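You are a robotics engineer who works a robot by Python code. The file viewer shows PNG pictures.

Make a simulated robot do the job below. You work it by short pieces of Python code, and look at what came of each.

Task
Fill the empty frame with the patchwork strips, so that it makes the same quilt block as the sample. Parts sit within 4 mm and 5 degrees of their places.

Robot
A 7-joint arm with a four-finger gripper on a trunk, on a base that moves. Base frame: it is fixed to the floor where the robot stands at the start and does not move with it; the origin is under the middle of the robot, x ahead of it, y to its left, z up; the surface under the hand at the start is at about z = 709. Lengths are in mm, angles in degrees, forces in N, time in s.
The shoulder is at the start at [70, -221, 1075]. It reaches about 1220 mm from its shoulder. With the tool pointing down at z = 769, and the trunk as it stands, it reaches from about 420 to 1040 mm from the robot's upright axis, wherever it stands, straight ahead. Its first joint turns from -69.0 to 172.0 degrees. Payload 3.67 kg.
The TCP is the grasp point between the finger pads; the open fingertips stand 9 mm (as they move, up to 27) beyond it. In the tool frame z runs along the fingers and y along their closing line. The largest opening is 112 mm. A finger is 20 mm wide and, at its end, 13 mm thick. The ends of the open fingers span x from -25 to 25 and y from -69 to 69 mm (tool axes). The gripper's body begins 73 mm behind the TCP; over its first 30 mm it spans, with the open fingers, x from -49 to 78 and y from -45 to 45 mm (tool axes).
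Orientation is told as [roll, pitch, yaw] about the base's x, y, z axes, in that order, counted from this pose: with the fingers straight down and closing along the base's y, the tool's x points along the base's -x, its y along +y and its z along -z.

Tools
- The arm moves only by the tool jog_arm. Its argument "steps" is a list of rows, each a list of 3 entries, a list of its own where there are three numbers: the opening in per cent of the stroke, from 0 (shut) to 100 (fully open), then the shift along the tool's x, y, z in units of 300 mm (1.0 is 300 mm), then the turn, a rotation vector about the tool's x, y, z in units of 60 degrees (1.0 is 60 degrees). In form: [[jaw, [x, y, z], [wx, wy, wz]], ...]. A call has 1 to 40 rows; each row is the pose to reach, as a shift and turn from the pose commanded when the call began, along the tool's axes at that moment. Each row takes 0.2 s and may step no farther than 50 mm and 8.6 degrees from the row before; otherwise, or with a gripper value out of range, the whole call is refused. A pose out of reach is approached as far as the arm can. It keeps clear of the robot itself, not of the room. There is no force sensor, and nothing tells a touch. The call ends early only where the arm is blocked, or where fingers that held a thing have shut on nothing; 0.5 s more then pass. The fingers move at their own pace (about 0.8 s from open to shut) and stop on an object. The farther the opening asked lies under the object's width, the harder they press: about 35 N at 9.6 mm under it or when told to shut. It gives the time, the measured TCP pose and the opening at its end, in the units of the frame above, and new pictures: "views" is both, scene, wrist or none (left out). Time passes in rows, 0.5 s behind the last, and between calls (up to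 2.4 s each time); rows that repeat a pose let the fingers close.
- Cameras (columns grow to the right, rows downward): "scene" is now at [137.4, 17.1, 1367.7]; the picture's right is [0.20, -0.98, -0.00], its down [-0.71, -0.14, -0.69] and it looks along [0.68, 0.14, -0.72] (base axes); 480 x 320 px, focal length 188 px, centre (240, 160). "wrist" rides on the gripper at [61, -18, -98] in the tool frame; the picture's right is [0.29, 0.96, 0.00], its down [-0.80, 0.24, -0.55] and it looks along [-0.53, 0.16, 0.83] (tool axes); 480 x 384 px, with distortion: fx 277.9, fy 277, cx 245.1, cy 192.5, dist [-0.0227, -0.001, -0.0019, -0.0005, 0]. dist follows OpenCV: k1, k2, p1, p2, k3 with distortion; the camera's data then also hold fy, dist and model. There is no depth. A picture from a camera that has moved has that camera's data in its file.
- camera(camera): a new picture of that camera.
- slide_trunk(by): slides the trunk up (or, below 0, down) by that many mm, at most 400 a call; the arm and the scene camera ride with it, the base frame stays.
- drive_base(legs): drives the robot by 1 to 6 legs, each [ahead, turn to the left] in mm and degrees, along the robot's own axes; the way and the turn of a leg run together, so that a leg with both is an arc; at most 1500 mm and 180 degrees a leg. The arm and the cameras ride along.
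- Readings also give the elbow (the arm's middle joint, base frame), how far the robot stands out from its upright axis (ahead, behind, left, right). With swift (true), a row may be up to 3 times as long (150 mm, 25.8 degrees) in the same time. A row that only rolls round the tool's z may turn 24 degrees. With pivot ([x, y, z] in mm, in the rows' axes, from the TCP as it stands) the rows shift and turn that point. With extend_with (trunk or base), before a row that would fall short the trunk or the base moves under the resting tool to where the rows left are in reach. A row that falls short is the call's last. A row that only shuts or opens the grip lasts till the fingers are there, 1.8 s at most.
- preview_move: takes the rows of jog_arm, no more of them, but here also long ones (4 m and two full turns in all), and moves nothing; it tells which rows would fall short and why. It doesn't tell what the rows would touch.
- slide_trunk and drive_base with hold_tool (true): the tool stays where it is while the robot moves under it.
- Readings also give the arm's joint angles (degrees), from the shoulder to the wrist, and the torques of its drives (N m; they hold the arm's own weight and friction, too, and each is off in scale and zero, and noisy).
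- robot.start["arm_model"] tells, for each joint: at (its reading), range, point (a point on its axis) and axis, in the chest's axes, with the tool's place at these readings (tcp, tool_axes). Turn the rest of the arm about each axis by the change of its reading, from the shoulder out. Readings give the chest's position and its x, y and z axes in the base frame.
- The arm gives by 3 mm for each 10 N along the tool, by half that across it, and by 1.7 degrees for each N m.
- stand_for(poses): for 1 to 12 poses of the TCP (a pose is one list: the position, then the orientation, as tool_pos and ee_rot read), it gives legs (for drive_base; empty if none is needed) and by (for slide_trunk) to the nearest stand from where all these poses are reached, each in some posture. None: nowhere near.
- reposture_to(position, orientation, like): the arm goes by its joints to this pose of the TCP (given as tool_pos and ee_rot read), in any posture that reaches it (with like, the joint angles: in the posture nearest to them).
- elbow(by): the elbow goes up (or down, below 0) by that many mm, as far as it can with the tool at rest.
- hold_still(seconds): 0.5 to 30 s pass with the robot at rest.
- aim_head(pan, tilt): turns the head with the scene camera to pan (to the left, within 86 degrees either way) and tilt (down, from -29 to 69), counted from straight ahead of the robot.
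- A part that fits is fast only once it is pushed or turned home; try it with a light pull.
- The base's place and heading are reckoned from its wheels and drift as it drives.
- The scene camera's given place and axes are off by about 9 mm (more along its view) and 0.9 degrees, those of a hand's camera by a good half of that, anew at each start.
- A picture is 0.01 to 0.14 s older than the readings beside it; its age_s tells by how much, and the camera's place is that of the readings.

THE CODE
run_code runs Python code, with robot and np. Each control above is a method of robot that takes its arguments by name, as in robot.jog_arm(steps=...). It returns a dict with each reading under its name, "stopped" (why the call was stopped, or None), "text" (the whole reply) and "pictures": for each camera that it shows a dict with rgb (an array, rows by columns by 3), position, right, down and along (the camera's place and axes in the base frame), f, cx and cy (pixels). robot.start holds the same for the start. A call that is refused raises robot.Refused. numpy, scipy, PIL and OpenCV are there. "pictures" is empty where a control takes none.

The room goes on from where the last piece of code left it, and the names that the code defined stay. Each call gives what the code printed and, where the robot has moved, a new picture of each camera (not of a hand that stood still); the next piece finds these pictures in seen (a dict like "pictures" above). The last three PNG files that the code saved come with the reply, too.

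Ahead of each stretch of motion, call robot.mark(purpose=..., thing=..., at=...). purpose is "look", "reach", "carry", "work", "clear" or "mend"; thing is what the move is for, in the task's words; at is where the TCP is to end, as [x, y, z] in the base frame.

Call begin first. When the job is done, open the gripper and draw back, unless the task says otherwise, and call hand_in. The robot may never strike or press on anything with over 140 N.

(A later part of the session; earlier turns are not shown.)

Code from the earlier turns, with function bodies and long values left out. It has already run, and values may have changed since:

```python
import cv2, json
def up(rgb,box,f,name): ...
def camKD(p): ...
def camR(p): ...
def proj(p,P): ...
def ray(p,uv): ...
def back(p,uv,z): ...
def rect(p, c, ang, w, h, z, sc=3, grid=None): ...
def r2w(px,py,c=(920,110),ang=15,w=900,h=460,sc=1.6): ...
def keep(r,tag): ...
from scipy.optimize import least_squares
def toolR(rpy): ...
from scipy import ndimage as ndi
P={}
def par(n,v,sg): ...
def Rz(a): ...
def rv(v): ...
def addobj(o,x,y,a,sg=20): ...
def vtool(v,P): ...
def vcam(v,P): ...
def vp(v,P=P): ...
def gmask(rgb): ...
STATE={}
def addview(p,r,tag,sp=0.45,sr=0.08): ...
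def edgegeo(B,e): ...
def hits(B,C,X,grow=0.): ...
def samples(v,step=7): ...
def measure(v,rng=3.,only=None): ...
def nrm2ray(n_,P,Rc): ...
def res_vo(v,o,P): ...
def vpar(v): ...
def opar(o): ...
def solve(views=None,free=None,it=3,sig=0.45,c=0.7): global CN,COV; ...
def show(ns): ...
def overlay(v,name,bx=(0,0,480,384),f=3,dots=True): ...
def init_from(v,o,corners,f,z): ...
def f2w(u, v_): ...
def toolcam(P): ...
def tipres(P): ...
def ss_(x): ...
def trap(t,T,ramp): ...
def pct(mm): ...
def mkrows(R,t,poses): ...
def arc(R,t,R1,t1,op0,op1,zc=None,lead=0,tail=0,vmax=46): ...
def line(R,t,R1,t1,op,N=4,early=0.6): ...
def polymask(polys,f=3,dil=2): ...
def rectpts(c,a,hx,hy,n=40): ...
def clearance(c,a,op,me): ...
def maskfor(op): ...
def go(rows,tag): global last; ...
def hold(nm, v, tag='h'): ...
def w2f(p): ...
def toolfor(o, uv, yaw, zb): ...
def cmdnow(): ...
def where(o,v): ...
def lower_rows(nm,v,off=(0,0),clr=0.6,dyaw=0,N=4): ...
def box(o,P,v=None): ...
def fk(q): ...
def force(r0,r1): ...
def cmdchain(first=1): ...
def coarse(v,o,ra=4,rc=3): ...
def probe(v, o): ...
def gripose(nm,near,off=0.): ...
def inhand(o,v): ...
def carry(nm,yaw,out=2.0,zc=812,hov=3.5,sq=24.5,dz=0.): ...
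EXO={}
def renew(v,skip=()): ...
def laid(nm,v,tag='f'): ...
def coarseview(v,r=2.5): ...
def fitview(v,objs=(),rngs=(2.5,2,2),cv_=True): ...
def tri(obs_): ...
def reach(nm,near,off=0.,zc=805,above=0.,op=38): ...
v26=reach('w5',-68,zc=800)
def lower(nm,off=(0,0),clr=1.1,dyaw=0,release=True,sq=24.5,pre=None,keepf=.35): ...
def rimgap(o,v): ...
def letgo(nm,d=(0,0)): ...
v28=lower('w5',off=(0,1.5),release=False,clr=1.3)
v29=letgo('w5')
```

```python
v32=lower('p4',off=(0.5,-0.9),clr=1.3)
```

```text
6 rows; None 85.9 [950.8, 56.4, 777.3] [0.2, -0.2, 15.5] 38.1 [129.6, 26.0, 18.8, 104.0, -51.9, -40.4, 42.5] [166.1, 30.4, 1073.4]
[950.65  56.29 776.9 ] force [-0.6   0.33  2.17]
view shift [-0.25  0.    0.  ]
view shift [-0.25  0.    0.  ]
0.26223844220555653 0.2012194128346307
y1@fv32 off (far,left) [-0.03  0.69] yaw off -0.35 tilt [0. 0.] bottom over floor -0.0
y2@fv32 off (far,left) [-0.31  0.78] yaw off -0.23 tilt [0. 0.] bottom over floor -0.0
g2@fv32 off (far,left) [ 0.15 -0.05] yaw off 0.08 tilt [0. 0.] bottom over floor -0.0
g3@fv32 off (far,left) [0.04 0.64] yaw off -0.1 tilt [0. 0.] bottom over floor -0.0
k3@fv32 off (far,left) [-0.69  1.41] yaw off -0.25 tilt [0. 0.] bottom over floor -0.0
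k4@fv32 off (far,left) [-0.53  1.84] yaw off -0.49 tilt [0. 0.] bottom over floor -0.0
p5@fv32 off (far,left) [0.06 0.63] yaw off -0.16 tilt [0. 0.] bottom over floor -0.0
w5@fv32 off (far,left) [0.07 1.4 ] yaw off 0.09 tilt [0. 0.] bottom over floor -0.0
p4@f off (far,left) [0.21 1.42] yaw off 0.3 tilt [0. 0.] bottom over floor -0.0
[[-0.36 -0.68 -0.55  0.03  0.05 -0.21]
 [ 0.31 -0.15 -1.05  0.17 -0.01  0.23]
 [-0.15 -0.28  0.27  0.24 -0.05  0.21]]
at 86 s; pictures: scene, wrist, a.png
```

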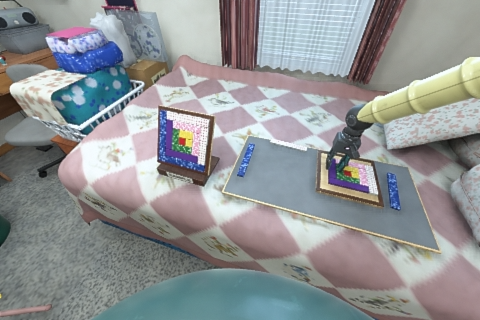

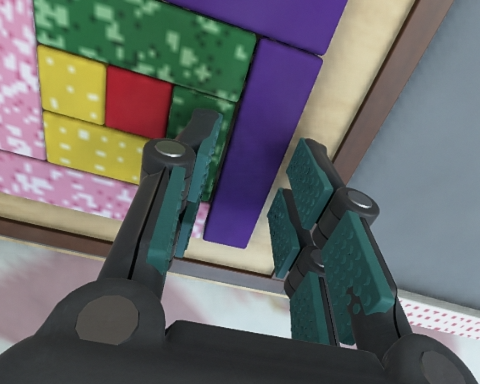

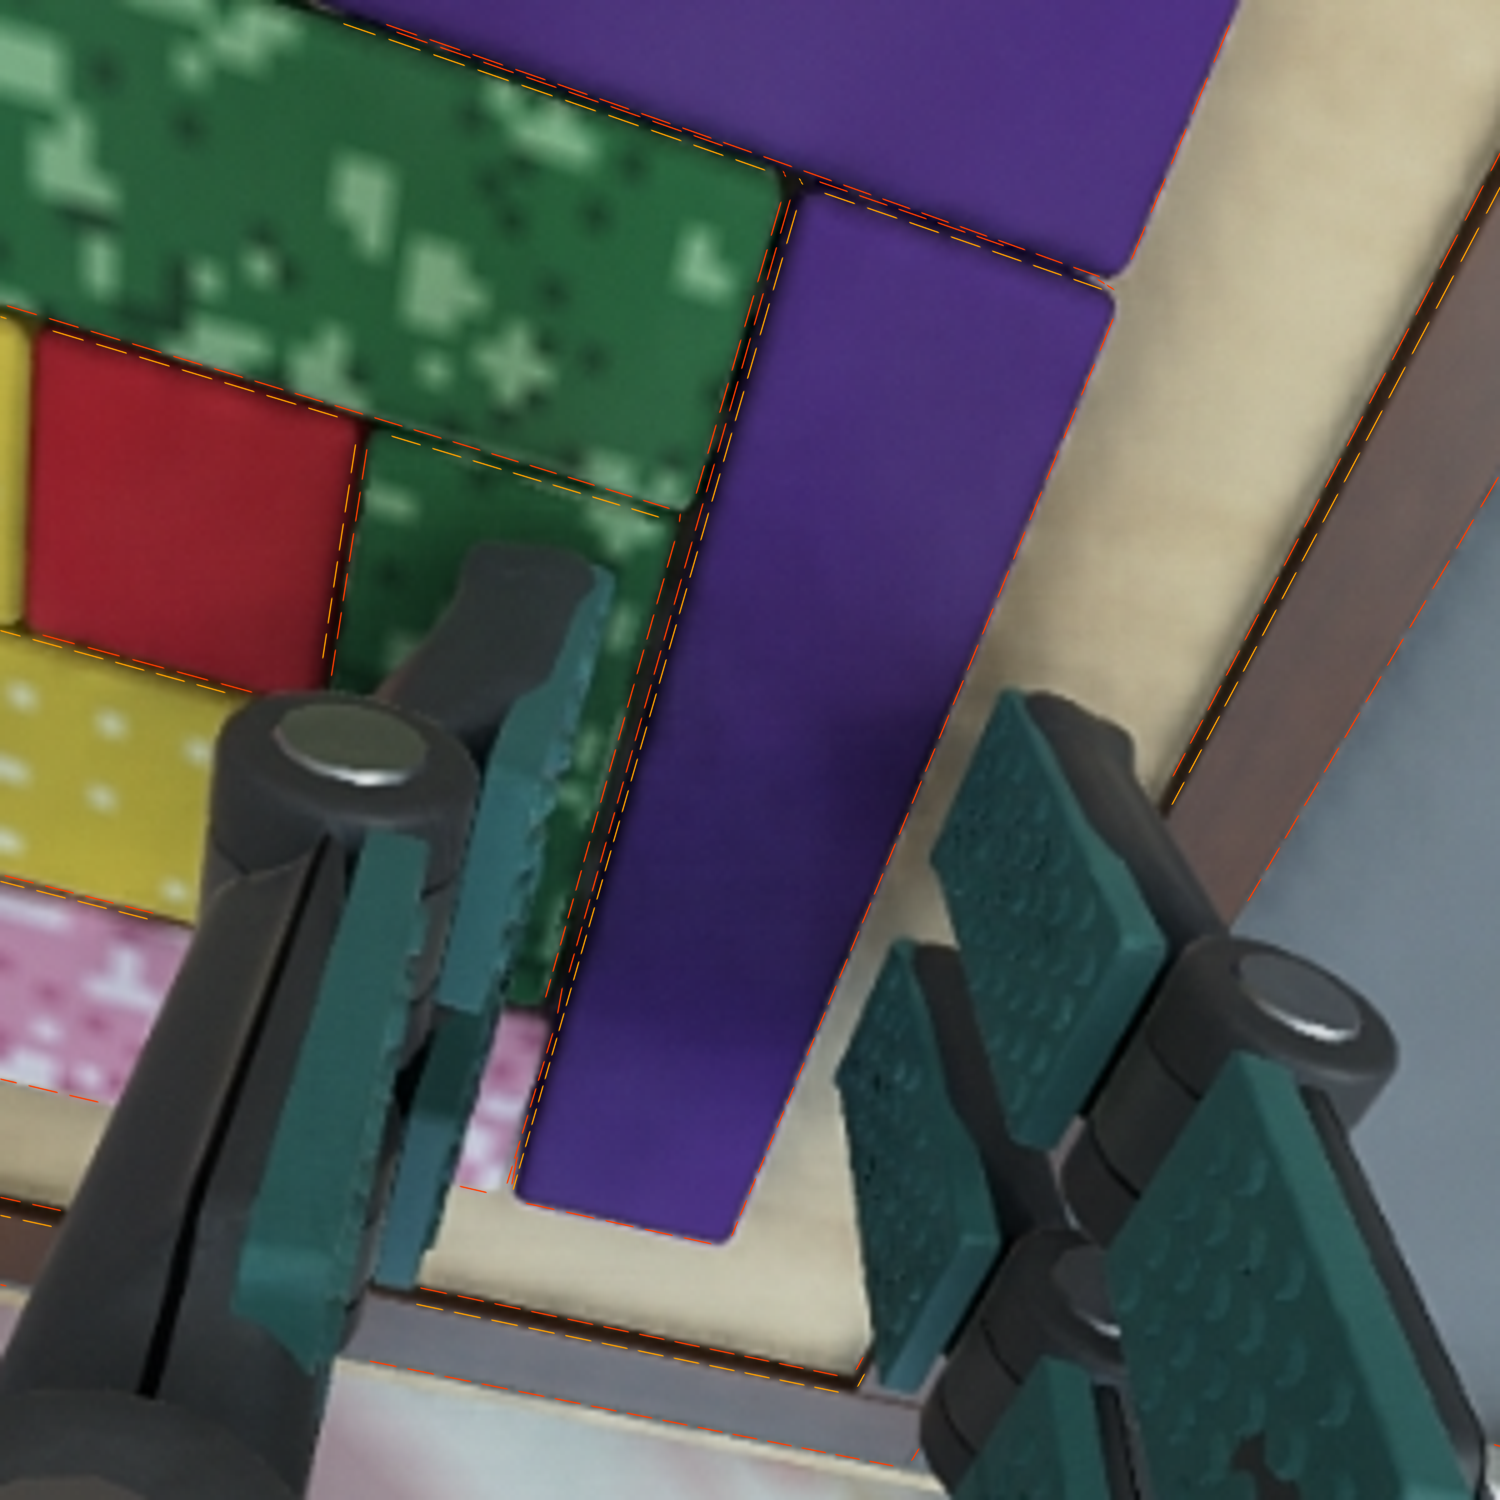

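```python
DEPTH=2.6
v33=reach('w6',-79)
```

```text
-78.71760641280245 [998.49 278.78 756.44] {}
18 rows; None 90.0 [999.2, 278.9, 756.7] [-0.1, 0.1, -78.5] 38.1 [120.7, -2.7, 13.2, 79.8, -14.6, -42.3, 120.1] [166.2, 31.6, 1075.4]
[ 0.25 -0.75  0.  ] (np.float64(0.0), np.float64(0.0))
0.1799214752059068 0.2011269609711787
w6@t in tool [-1.24  0.07 29.62] yaw -0.11 pad depth 2.2
[[ 0.34 -0.14 -1.07  0.17 -0.01  0.23]
 [-0.14 -0.28  0.24  0.23 -0.05  0.21]
 [-0.47  0.95  0.39  0.06  0.18  0.19]]
at 90 s; pictures: scene, wrist, a.png
```

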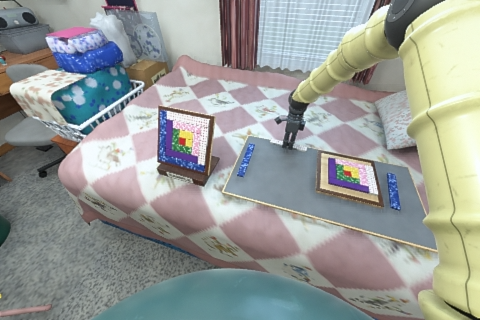

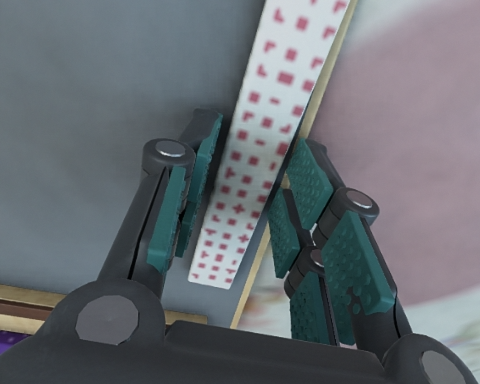

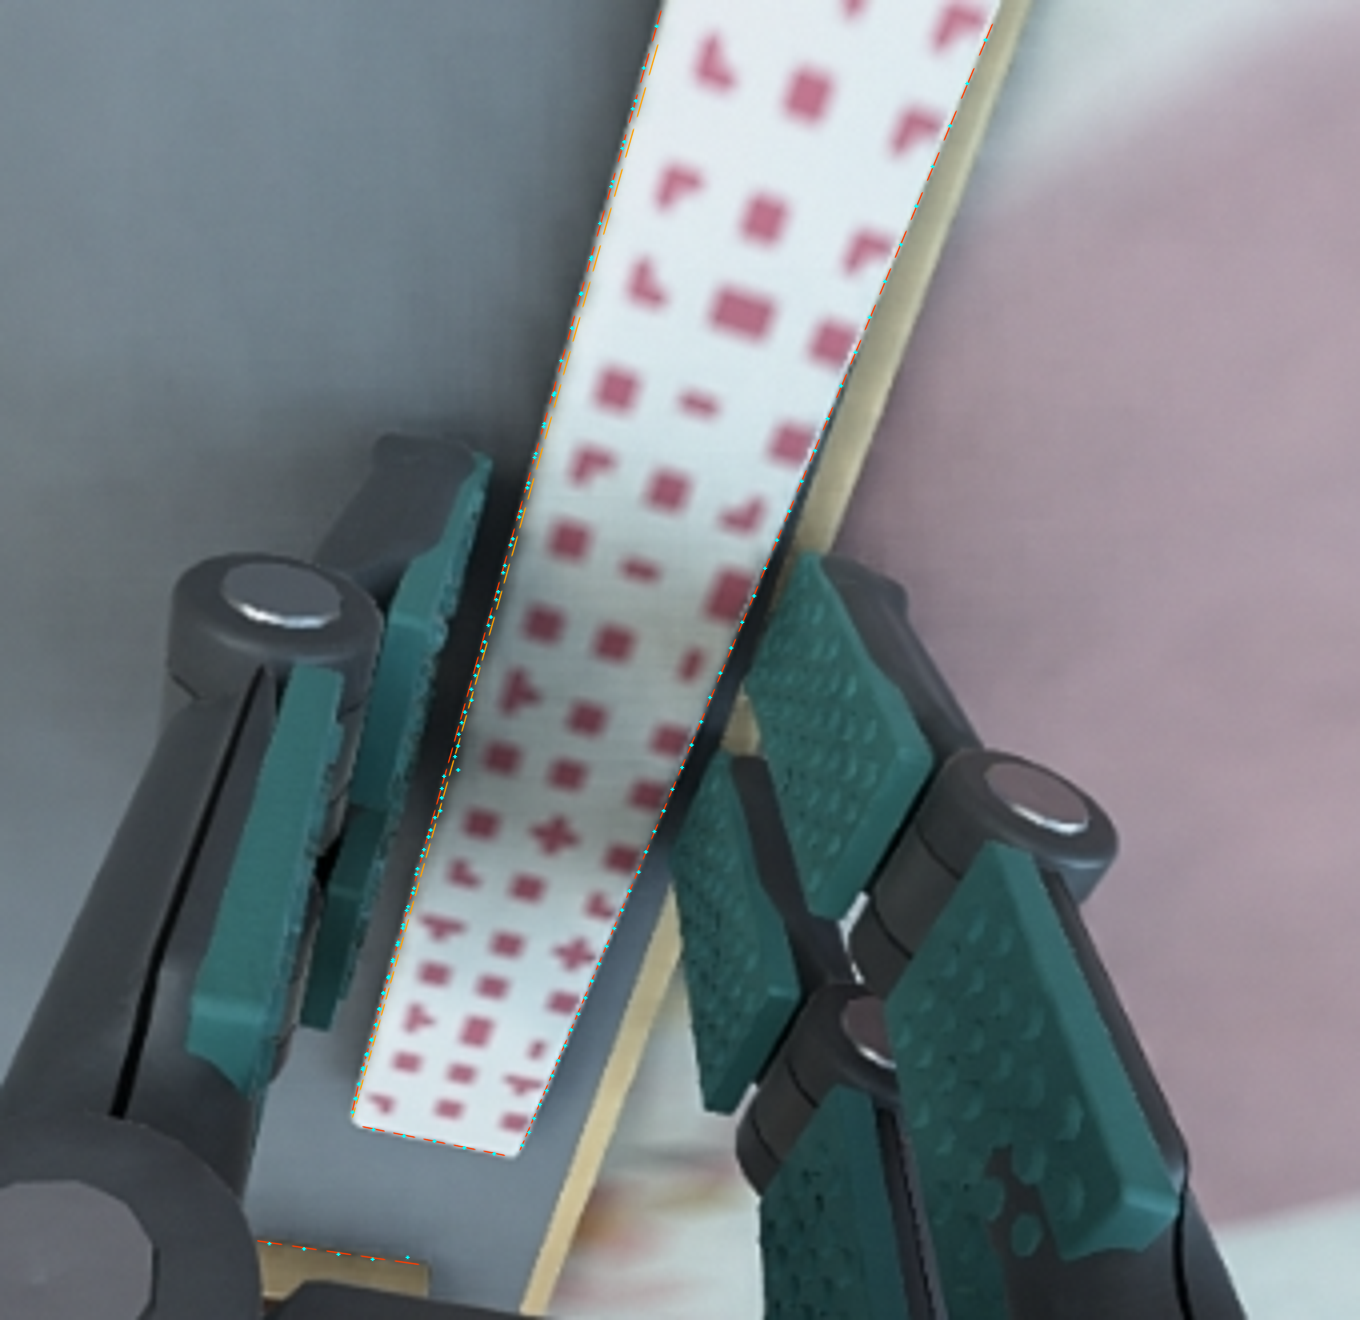

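```python
def hp_(v):
    if 'hp' not in v:
        g=np.log(v['img'][...,1]+v['img'][...,0]*.3+10); v['hp']=cv2.GaussianBlur(g,(0,0),.8)
    return v['hp']
def track(vr,orf,v,o):
    # pose of a strip in picture v from its print, against picture vr where it lay flat
    Rb,c,h,_=box(orf,P,vr); Rc,cc,_,_=box(o,P,v)
    if (vtool(vr,P)[0].T@Rb[:,0])@(vtool(v,P)[0].T@Rc[:,0])<0: Rb=Rb@Rz(180)
    xs,ys=np.meshgrid(np.arange(-h[0]+3,h[0]-3,.5),np.arange(-h[1]+2,h[1]-1.9,.5)); Q=np.stack([xs,ys,xs*0+h[2]],-1)
    def samp(vv,R_,c_):
        u=proj(vp(vv),Q@R_.T+c_); ok=(u[...,1]>2)&(u[...,1]<380)&(u[...,0]>2)&(u[...,0]<477)
        ok&=~vv['mask'][np.clip(u[...,1].round().astype(int),0,383),np.clip(u[...,0].round().astype(int),0,479)]
        a=ndi.map_coordinates(hp_(vv),[u[...,1],u[...,0]],order=1,mode='nearest').astype(float); return a-ndi.gaussian_filter(a,7),ok
    a0,ok=samp(vr,Rb,c); ok&=samp(v,Rc,cc)[1]; ok=ndi.binary_erosion(ok,iterations=2,border_value=1)
    f=lambda x:(samp(v,Rc@rv(x[3:6]-10),cc+Rc@(x[:3]-10))[0]*x[6]-a0)[ok]
    sol=least_squares(f,np.r_[np.zeros(6)+10,1],diff_step=3e-3,loss='soft_l1',f_scale=.05); x=sol.x[:6]-10
    R_=Rc@rv(x[3:]);c_=cc+Rc@x[:3]; cs=np.array([np.r_[w2f(c_+R_@(h*[a,b,-1])),(c_+R_@(h*[a,b,-1]))[2]-P['zt']-P['hf']] for a in(-1,1) for b in(-1,1)])
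    print('print says: shift',x.round(2),'rms',sol.fun.std().round(3),a0[ok].std().round(3),'corners',cs.round(1).tolist()); return R_,c_
track(v26,'w5@t',v28,'w5@h2'); track(v26,'w5@t',v29,'w5@f')
EXO['w6']=(0,1.0)
v34=carry('w6',-90,out=2.6,dz=-0.5); track(v33,'w6@t',v34,'w6@h'); rimgap('w6@h',v34)
```

```text
print says: shift [ 0.01 -0.04 -0.14 -0.48 -0.09 -0.04] rms 0.016 0.145 corners [[-74.3, -103.5, 8.6], [-74.3, -74.3, 8.5], [74.8, -104.0, 8.5], [74.9, -74.8, 8.4]]
print says: shift [ 0.04 -0.08  0.17 -0.08  0.05 -0.09] rms 0.019 0.148 corners [[-74.4, -103.3, 0.3], [-74.4, -74.0, 0.2], [74.7, -103.3, 0.1], [74.7, -74.0, 0.1]]
15 rows; None 93.5 [1045.6, 6.7, 782.3] [0.0, 0.0, -74.9] 29.6 [128.5, 17.4, 4.6, 91.2, -23.4, -39.0, 104.1] [166.2, 31.4, 1075.4]
[1044.38    7.    782.19]
view shift [-0.75  0.5   0.5 ]
0.22544058723396862 0.19976310658887636
{'w6@h.x': ((-1.14), 0.46), 'w6@h.y': ((-0.19), 0.13), 'w6@h.z': ((29.12), 0.38), 'w6@h.a': ((0.05), 0.11), 'w6@h.rx': ((-0.09), 0.85), 'w6@h.ry': ((0.17), 0.3)}
w6@h off (far,left) [2.77 1.76] yaw off -0.04 tilt [0.08 0.19] bottom over floor 14.29
[[-0.21 -0.4   0.35  0.21 -0.05  0.19]
 [-0.47  0.92  0.38  0.06  0.18  0.19]
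 [-0.21  0.6   0.33  0.01  0.02 -0.1 ]]
print says: shift [ 0.07  0.09 -0.44 -0.02 -0.21 -0.09] rms 0.014 0.144 corners [[78.4, 76.3, 13.8], [107.6, 76.2, 13.8], [78.0, -102.8, 13.9], [107.2, -102.9, 13.9]]
corners (far,left) [[78.2, 76.4], [107.4, 76.3], [78.0, -102.8], [107.3, -102.8]] rim at 105.5
at 94 s; pictures: scene, wrist, a.png
```

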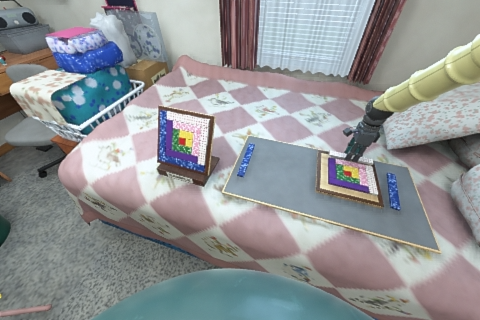

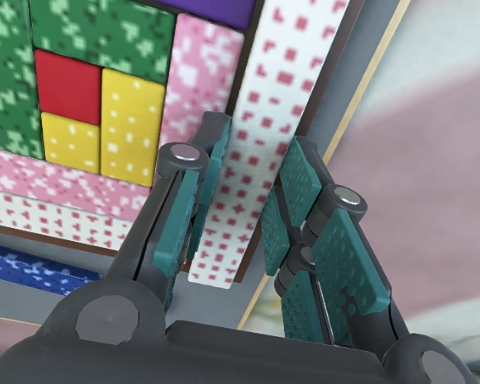

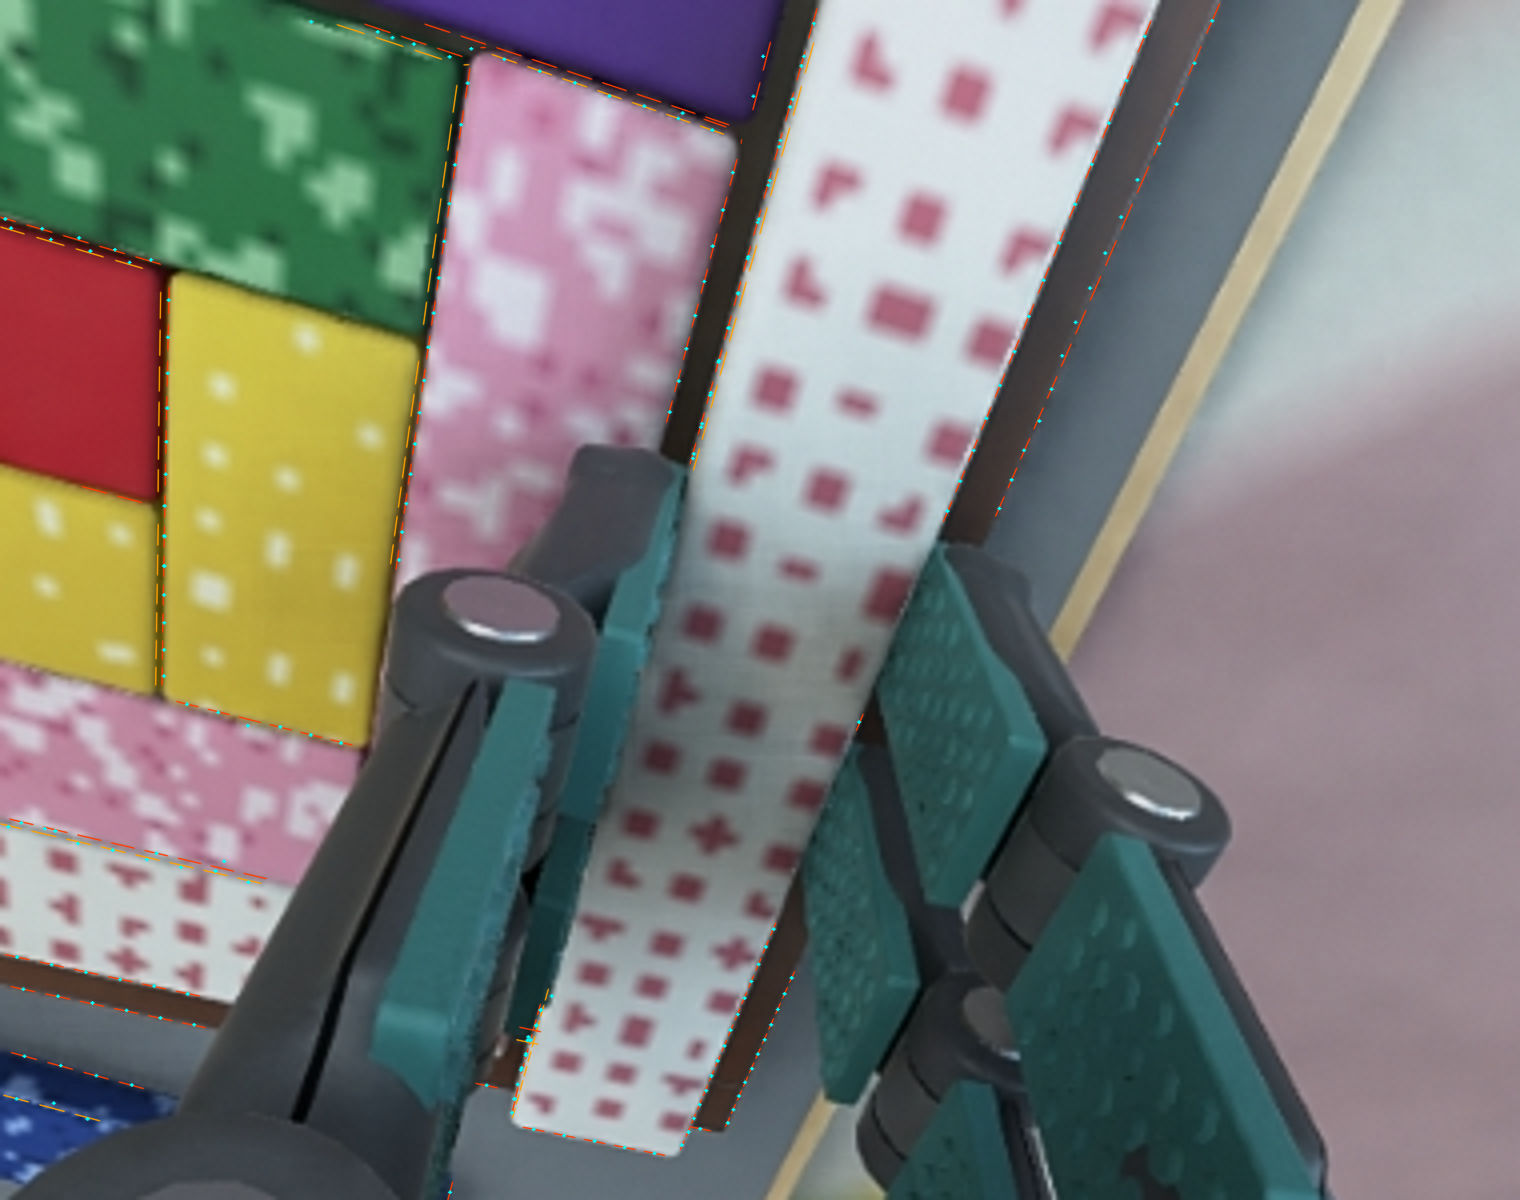

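```python
v35=lower('w6',off=(-0.8,0.7),release=False,clr=0.3); track(v33,'w6@t',v35,'w6@h2')
```

```text
5 rows; None 94.6 [1041.2, 5.4, 776.2] [0.0, 0.0, -74.9] 29.6 [128.3, 17.4, 4.4, 91.7, -23.4, -38.2, 104.2] [166.1, 31.3, 1075.4]
[1041.      5.68  775.87] force [0.03 0.19 0.14]
view shift [1. 0. 0.]
0.179736848427618 0.19986971551159274
{'w6@h2.x': ((-0.99), 0.63), 'w6@h2.y': ((-0.26), 0.17), 'w6@h2.z': ((28.8), 0.56), 'w6@h2.a': ((0.1), 0.12), 'w6@h2.rx': ((-0.44), 0.91), 'w6@h2.ry': ((0.32), 0.39)}
y1@fv35 off (far,left) [-0.12  0.37] yaw off -0.37 tilt [0. 0.] bottom over floor 0.0
y2@fv35 off (far,left) [-0.34  0.18] yaw off 0.01 tilt [0. 0.] bottom over floor 0.0
g2@fv35 off (far,left) [ 0.08 -0.24] yaw off -0.64 tilt [0. 0.] bottom over floor 0.0
g3@fv35 off (far,left) [0.03 0.52] yaw off 0.06 tilt [0. 0.] bottom over floor 0.0
k3@fv35 off (far,left) [-0.72  1.03] yaw off -0.19 tilt [0. 0.] bottom over floor 0.0
k4@fv35 off (far,left) [-0.54  1.53] yaw off -0.27 tilt [0. 0.] bottom over floor 0.0
p4@fv35 off (far,left) [0.11 0.61] yaw off 0.0 tilt [0. 0.] bottom over floor 0.0
p5@fv35 off (far,left) [-0.05  0.56] yaw off -0.15 tilt [0. 0.] bottom over floor 0.0
w5@fv35 off (far,left) [0.07 0.84] yaw off -0.04 tilt [0. 0.] bottom over floor 0.0
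w6@h2 off (far,left) [-0.58  1.55] yaw off 0.04 tilt [0.48 0.34] bottom over floor 8.46
corners (far,left) [[74.7, 76.1], [104.0, 76.2], [74.8, -103.0], [104.1, -102.9]] rim at 105.48
[[-0.48  0.9   0.37  0.06  0.18  0.19]
 [-0.23  0.58  0.32  0.02  0.02 -0.1 ]
 [-0.01  0.97  0.6   0.03 -0.04 -0.05]]
print says: shift [ 0.2   0.17 -0.75 -0.32 -0.35 -0.14] rms 0.014 0.144 corners [[75.1, 75.9, 7.6], [104.3, 75.9, 7.7], [74.8, -103.2, 7.7], [104.0, -103.2, 7.8]]
at 95 s; pictures: scene, wrist, a.png
```

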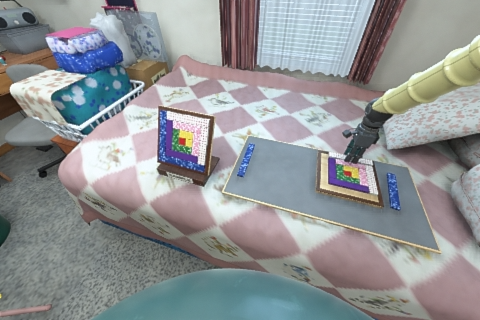

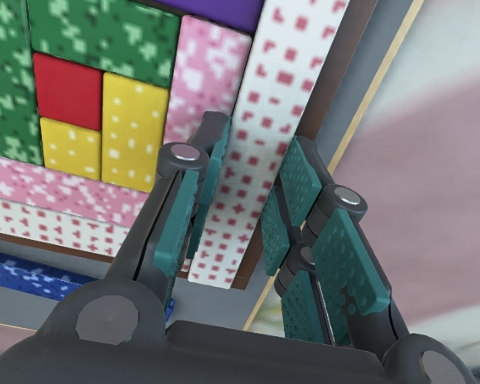

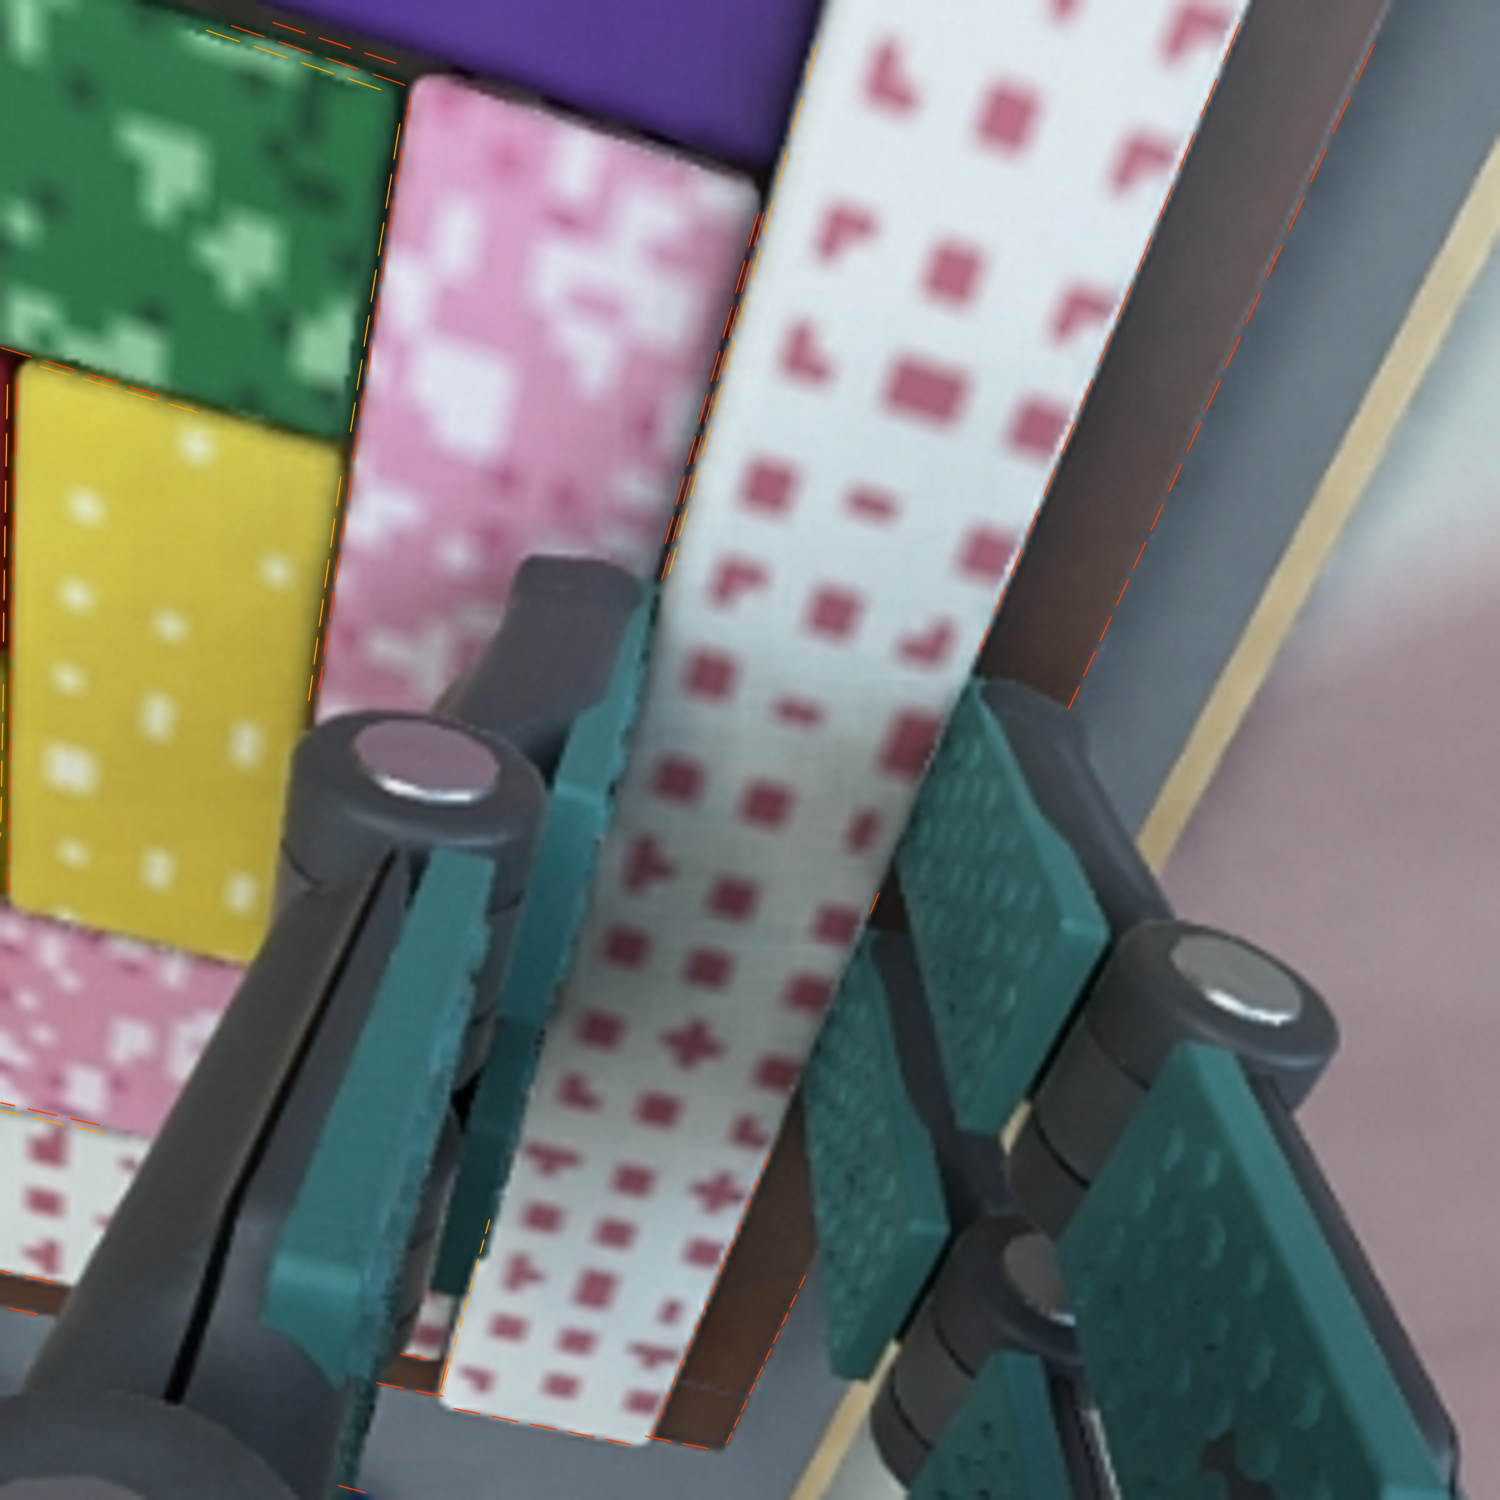

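```python
v36=letgo('w6',d=(-0.2,-1.0)); track(v33,'w6@t',v36,'w6@f')
```

```text
3 rows; None 95.5 [1041.1, 4.4, 777.3] [0.0, 0.0, -74.9] 37.9 [128.3, 17.5, 4.3, 91.8, -23.3, -38.2, 104.0] [166.1, 31.3, 1075.4]
view shift [ 0.25  0.5  -1.  ]
view shift [ 0.25  0.5  -0.5 ]
0.1473039563988603 0.19761619899328764
y1@fv36 off (far,left) [-0.13  0.42] yaw off -0.39 tilt [0. 0.] bottom over floor 0.0
y2@fv36 off (far,left) [-0.33  0.36] yaw off 0.04 tilt [0. 0.] bottom over floor 0.0
g2@fv36 off (far,left) [-0.32 -0.27] yaw off -0.68 tilt [0. 0.] bottom over floor 0.0
g3@fv36 off (far,left) [0.39 0.32] yaw off 0.12 tilt [0. 0.] bottom over floor 0.0
k3@fv36 off (far,left) [-0.71  0.8 ] yaw off -0.18 tilt [0. 0.] bottom over floor 0.0
k4@fv36 off (far,left) [-0.58  0.84] yaw off -0.3 tilt [0. 0.] bottom over floor 0.0
p4@fv36 off (far,left) [0.11 1.68] yaw off 0.22 tilt [0. 0.] bottom over floor 0.0
p5@fv36 off (far,left) [-0.05  0.56] yaw off -0.15 tilt [0. 0.] bottom over floor 0.0
w5@fv36 off (far,left) [0.08 0.74] yaw off -0.03 tilt [0. 0.] bottom over floor 0.0
w6@f off (far,left) [-0.57 -0.51] yaw off -0.05 tilt [0. 0.] bottom over floor 0.0
corners (far,left) [[103.9, -105.1], [74.7, -105.0], [104.0, 74.0], [74.8, 74.0]] rim at 105.47
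print says: shift [ 0.1   0.03  0.1  -0.11 -0.12 -0.01] rms 0.016 0.148 corners [[103.8, -104.9, -0.1], [74.6, -104.9, -0.1], [104.0, 74.1, 0.3], [74.8, 74.2, 0.3]]
at 96 s; pictures: scene, wrist, a.png
```

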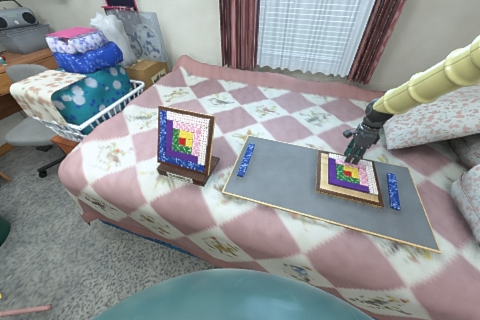

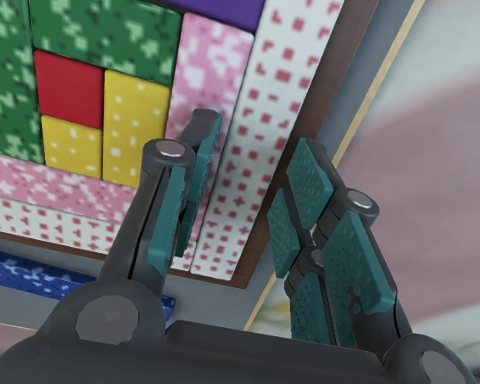

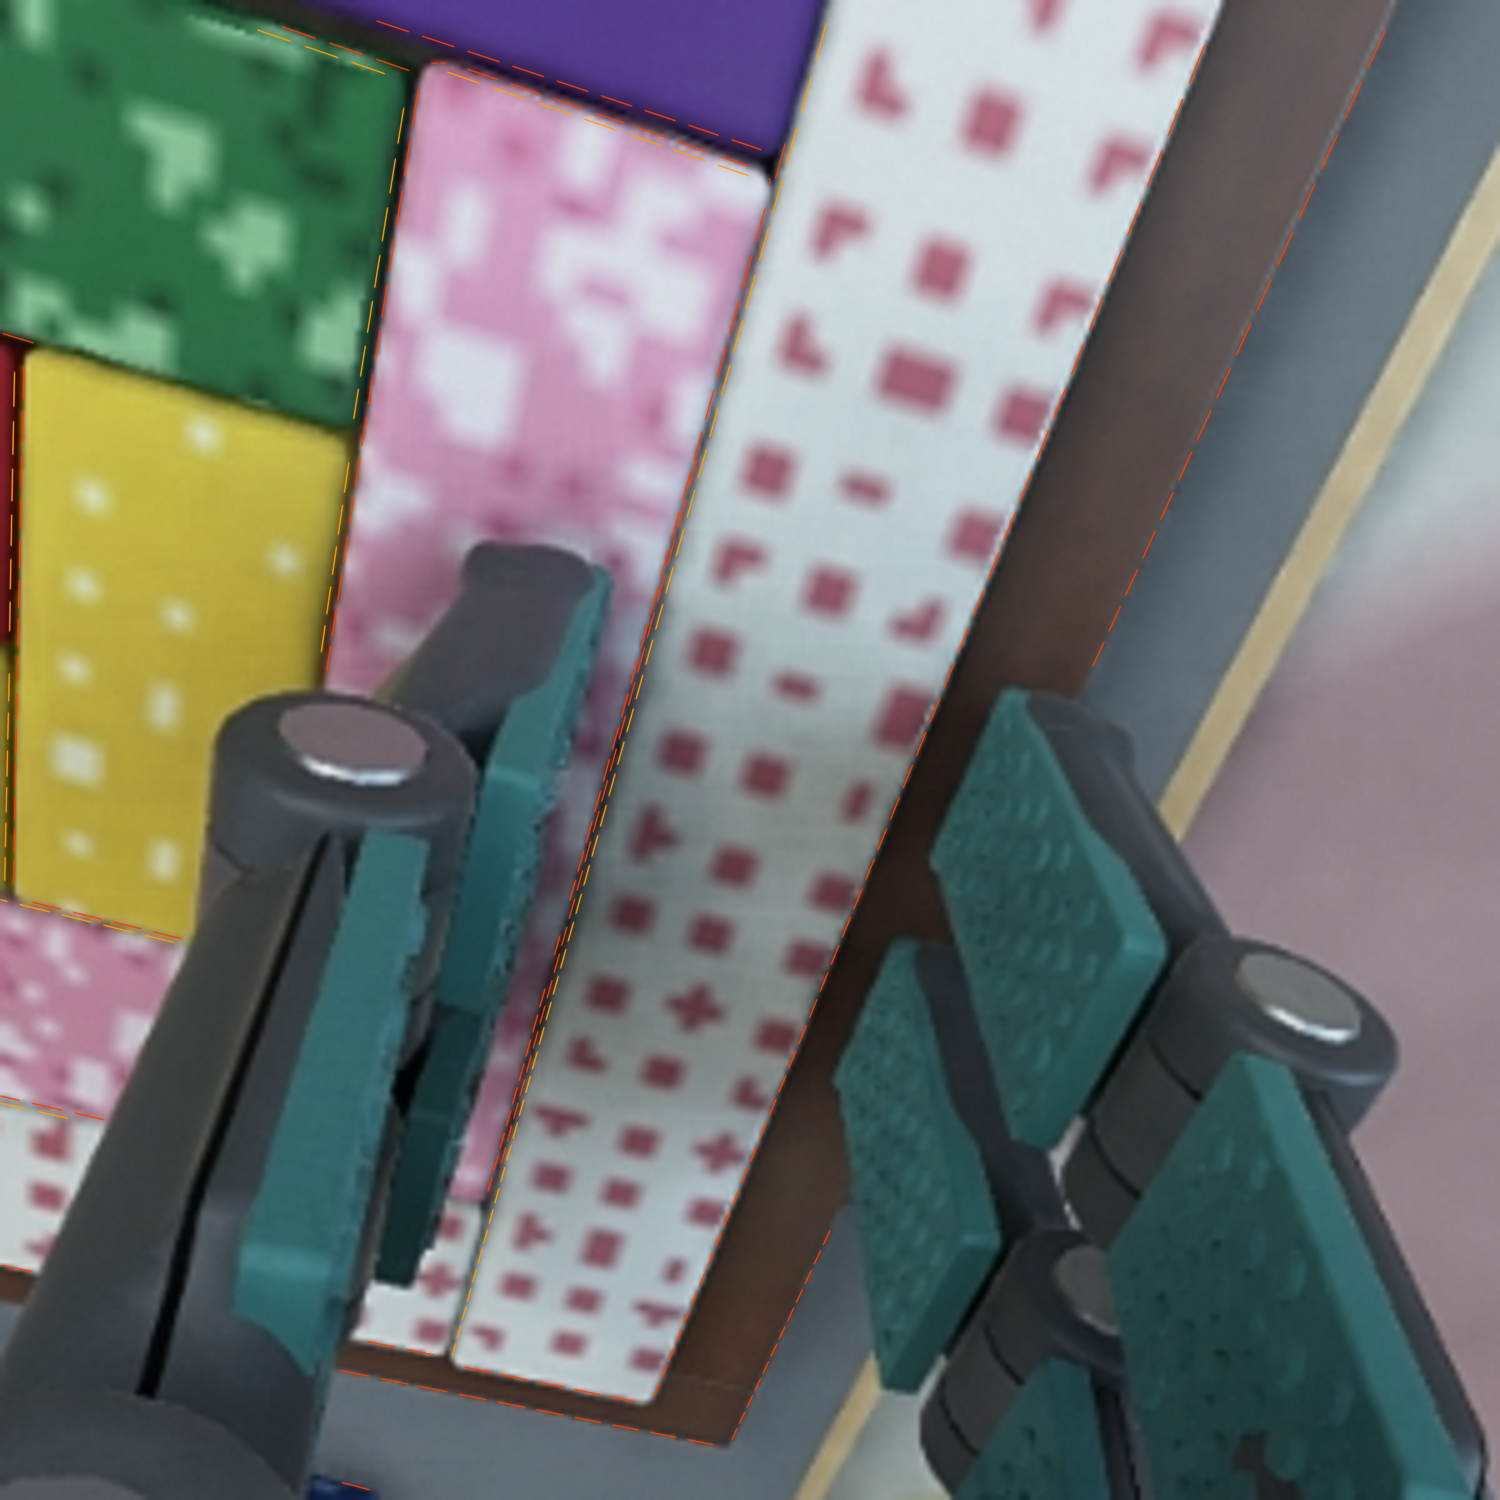

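```python
print(cmdchain()[1][-3:])
DEPTH=2.4
v37=reach('b6',9,zc=800)
```

```text
[[-0.23  0.54  0.3   0.01  0.02 -0.1 ]
 [-0.02  0.95  0.59  0.02 -0.03 -0.05]
 [-0.2   0.63  0.69  0.09  0.03 -0.05]]
8.844835789192611 [ 977.3  -176.98  756.64] {}
17 rows; None 99.4 [977.7, -177.2, 755.7] [0.1, 0.2, 9.0] 37.9 [136.7, 43.7, 4.9, 104.2, -57.7, -41.5, 33.0] [166.2, 31.1, 1075.5]
[-0.25 -0.25  0.5 ] (np.float64(0.25), np.float64(0.25))
0.5408401496024963 0.20812438599123656
b6@t in tool [-0.29 -0.54 29.67] yaw -0.09 pad depth 2.17
[[-0.01  0.94  0.58  0.02 -0.04 -0.04]
 [-0.19  0.64  0.65  0.09  0.02 -0.05]
 [-0.22  0.21  0.24 -0.01  0.18  0.07]]
at 99 s; pictures: scene, wrist, a.png
```

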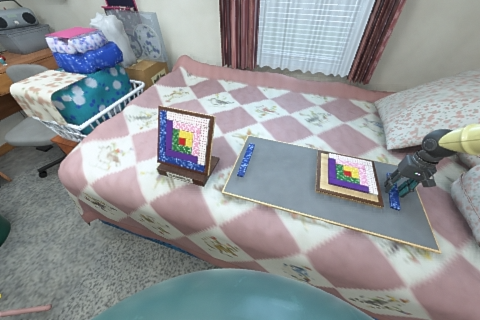

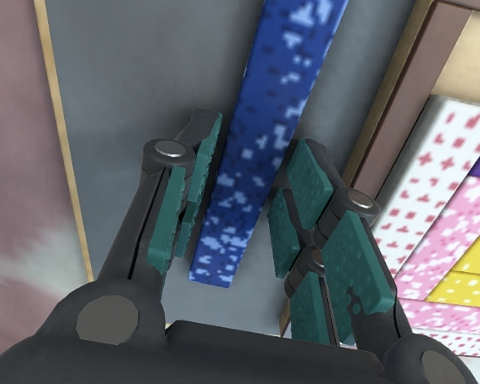

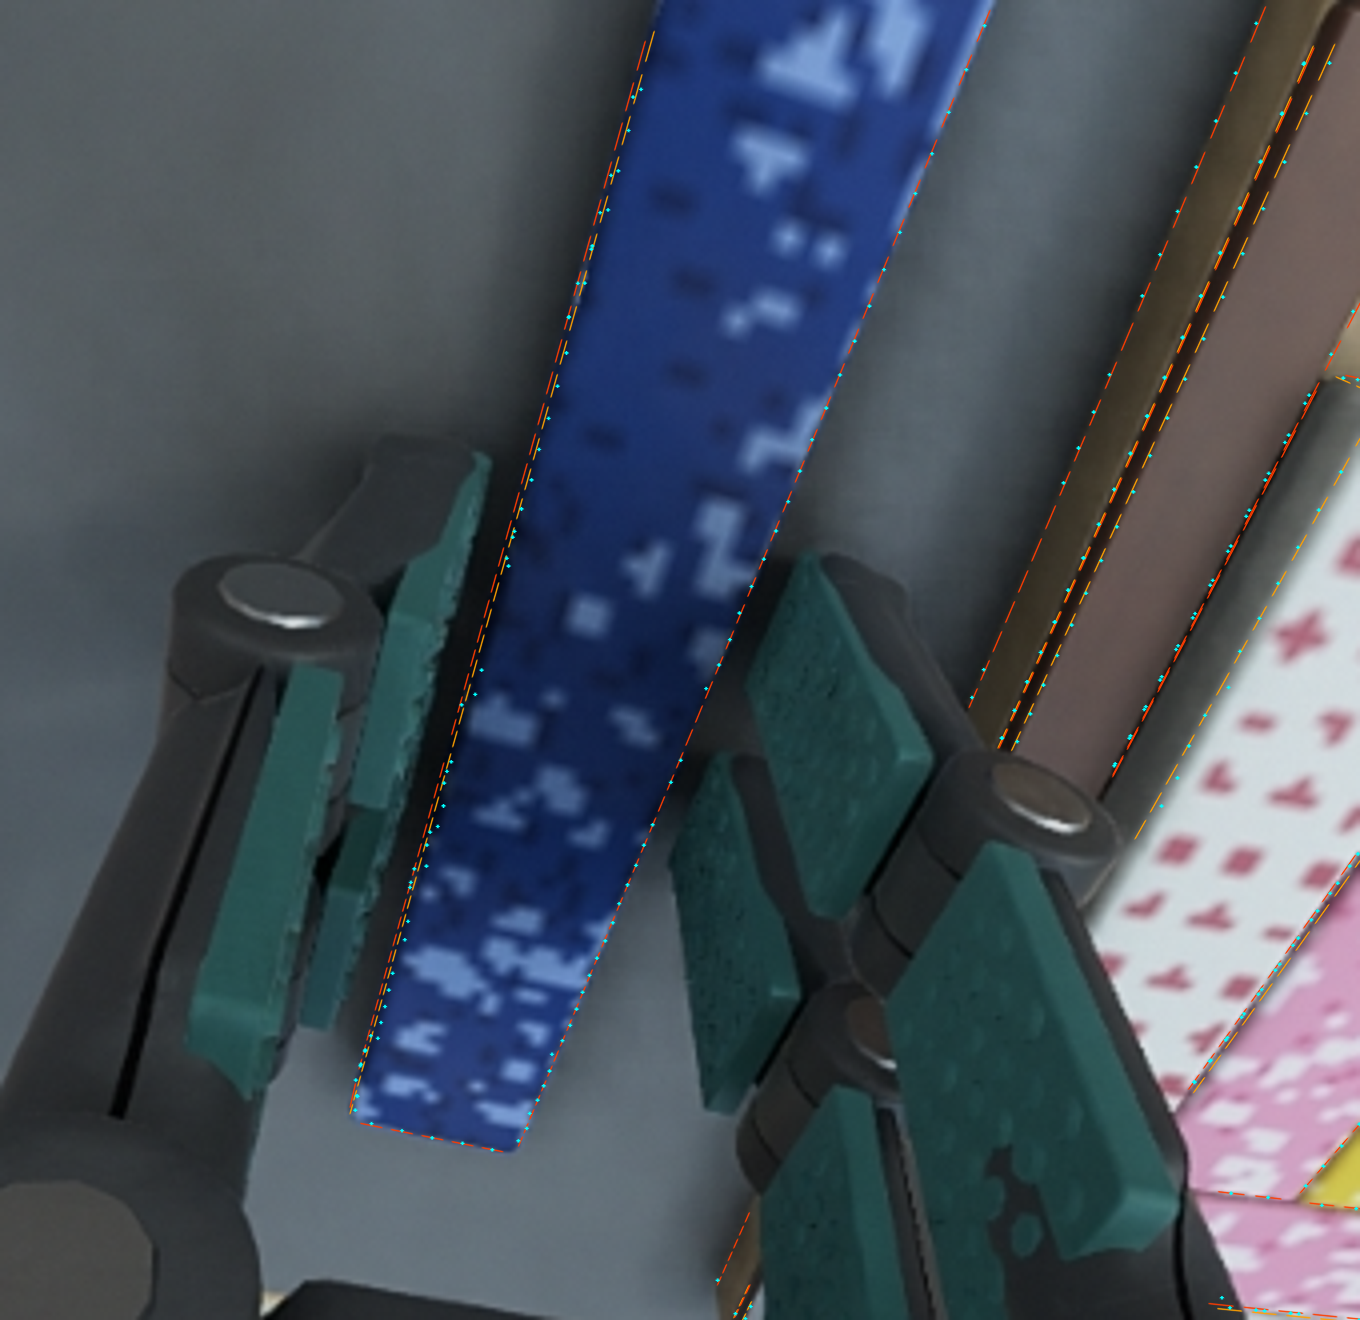

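```python
EXO['b6']=(-0.6,0)
v38=carry('b6',0,out=4.0,dz=-0.4); track(v37,'b6@t',v38,'b6@h'); rimgap('b6@h',v38)
for nm in ('p4','p5','w6','k4'): rimgap(STATE[nm],v38)
```

```text
15 rows; None 102.9 [941.2, 89.7, 784.3] [0.3, -0.1, 15.0] 29.6 [129.2, 23.3, 20.5, 103.7, -50.6, -40.5, 45.0] [166.2, 31.4, 1075.6]
[940.17  89.7  782.39]
view shift [-1.   0.5 -0.5]
0.39896781603352116 0.20576650917610237
{'b6@h.x': ((-0.22), 0.46), 'b6@h.y': ((-0.34), 0.14), 'b6@h.z': ((29.33), 0.41), 'b6@h.a': ((-0.05), 0.12), 'b6@h.rx': ((-0.21), 0.86), 'b6@h.ry': ((0.22), 0.33)}
b6@h off (far,left) [-0.35  4.84] yaw off -0.15 tilt [0.52 0.19] bottom over floor 15.38
[[-0.19  0.63  0.65  0.09  0.03 -0.05]
 [-0.22  0.18  0.23 -0.01  0.18  0.07]
 [ 0.14  0.63  1.42  0.31  0.05 -0.11]]
print says: shift [-0.56  0.07 -0.07 -0.09 -0.41 -0.  ] rms 0.015 0.212 corners [[-75.5, 80.5, 14.8], [-75.4, 109.7, 15.1], [103.6, 80.0, 15.6], [103.6, 109.2, 15.8]]
corners (far,left) [[-74.9, 80.4], [-74.9, 109.6], [104.1, 79.9], [104.2, 109.1]] rim at 105.47
corners (far,left) [[-44.5, 46.7], [-44.6, 75.9], [74.6, 47.3], [74.5, 76.5]] rim at 105.47
corners (far,left) [[-45.5, -73.9], [-74.7, -73.9], [-45.2, 75.1], [-74.4, 75.2]] rim at 105.47
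corners (far,left) [[103.9, -104.9], [74.7, -104.9], [104.1, 74.1], [74.9, 74.1]] rim at 105.47
corners (far,left) [[73.7, -73.7], [44.5, -73.6], [74.3, 45.4], [45.1, 45.5]] rim at 105.47
at 103 s; pictures: scene, wrist, a.png
```

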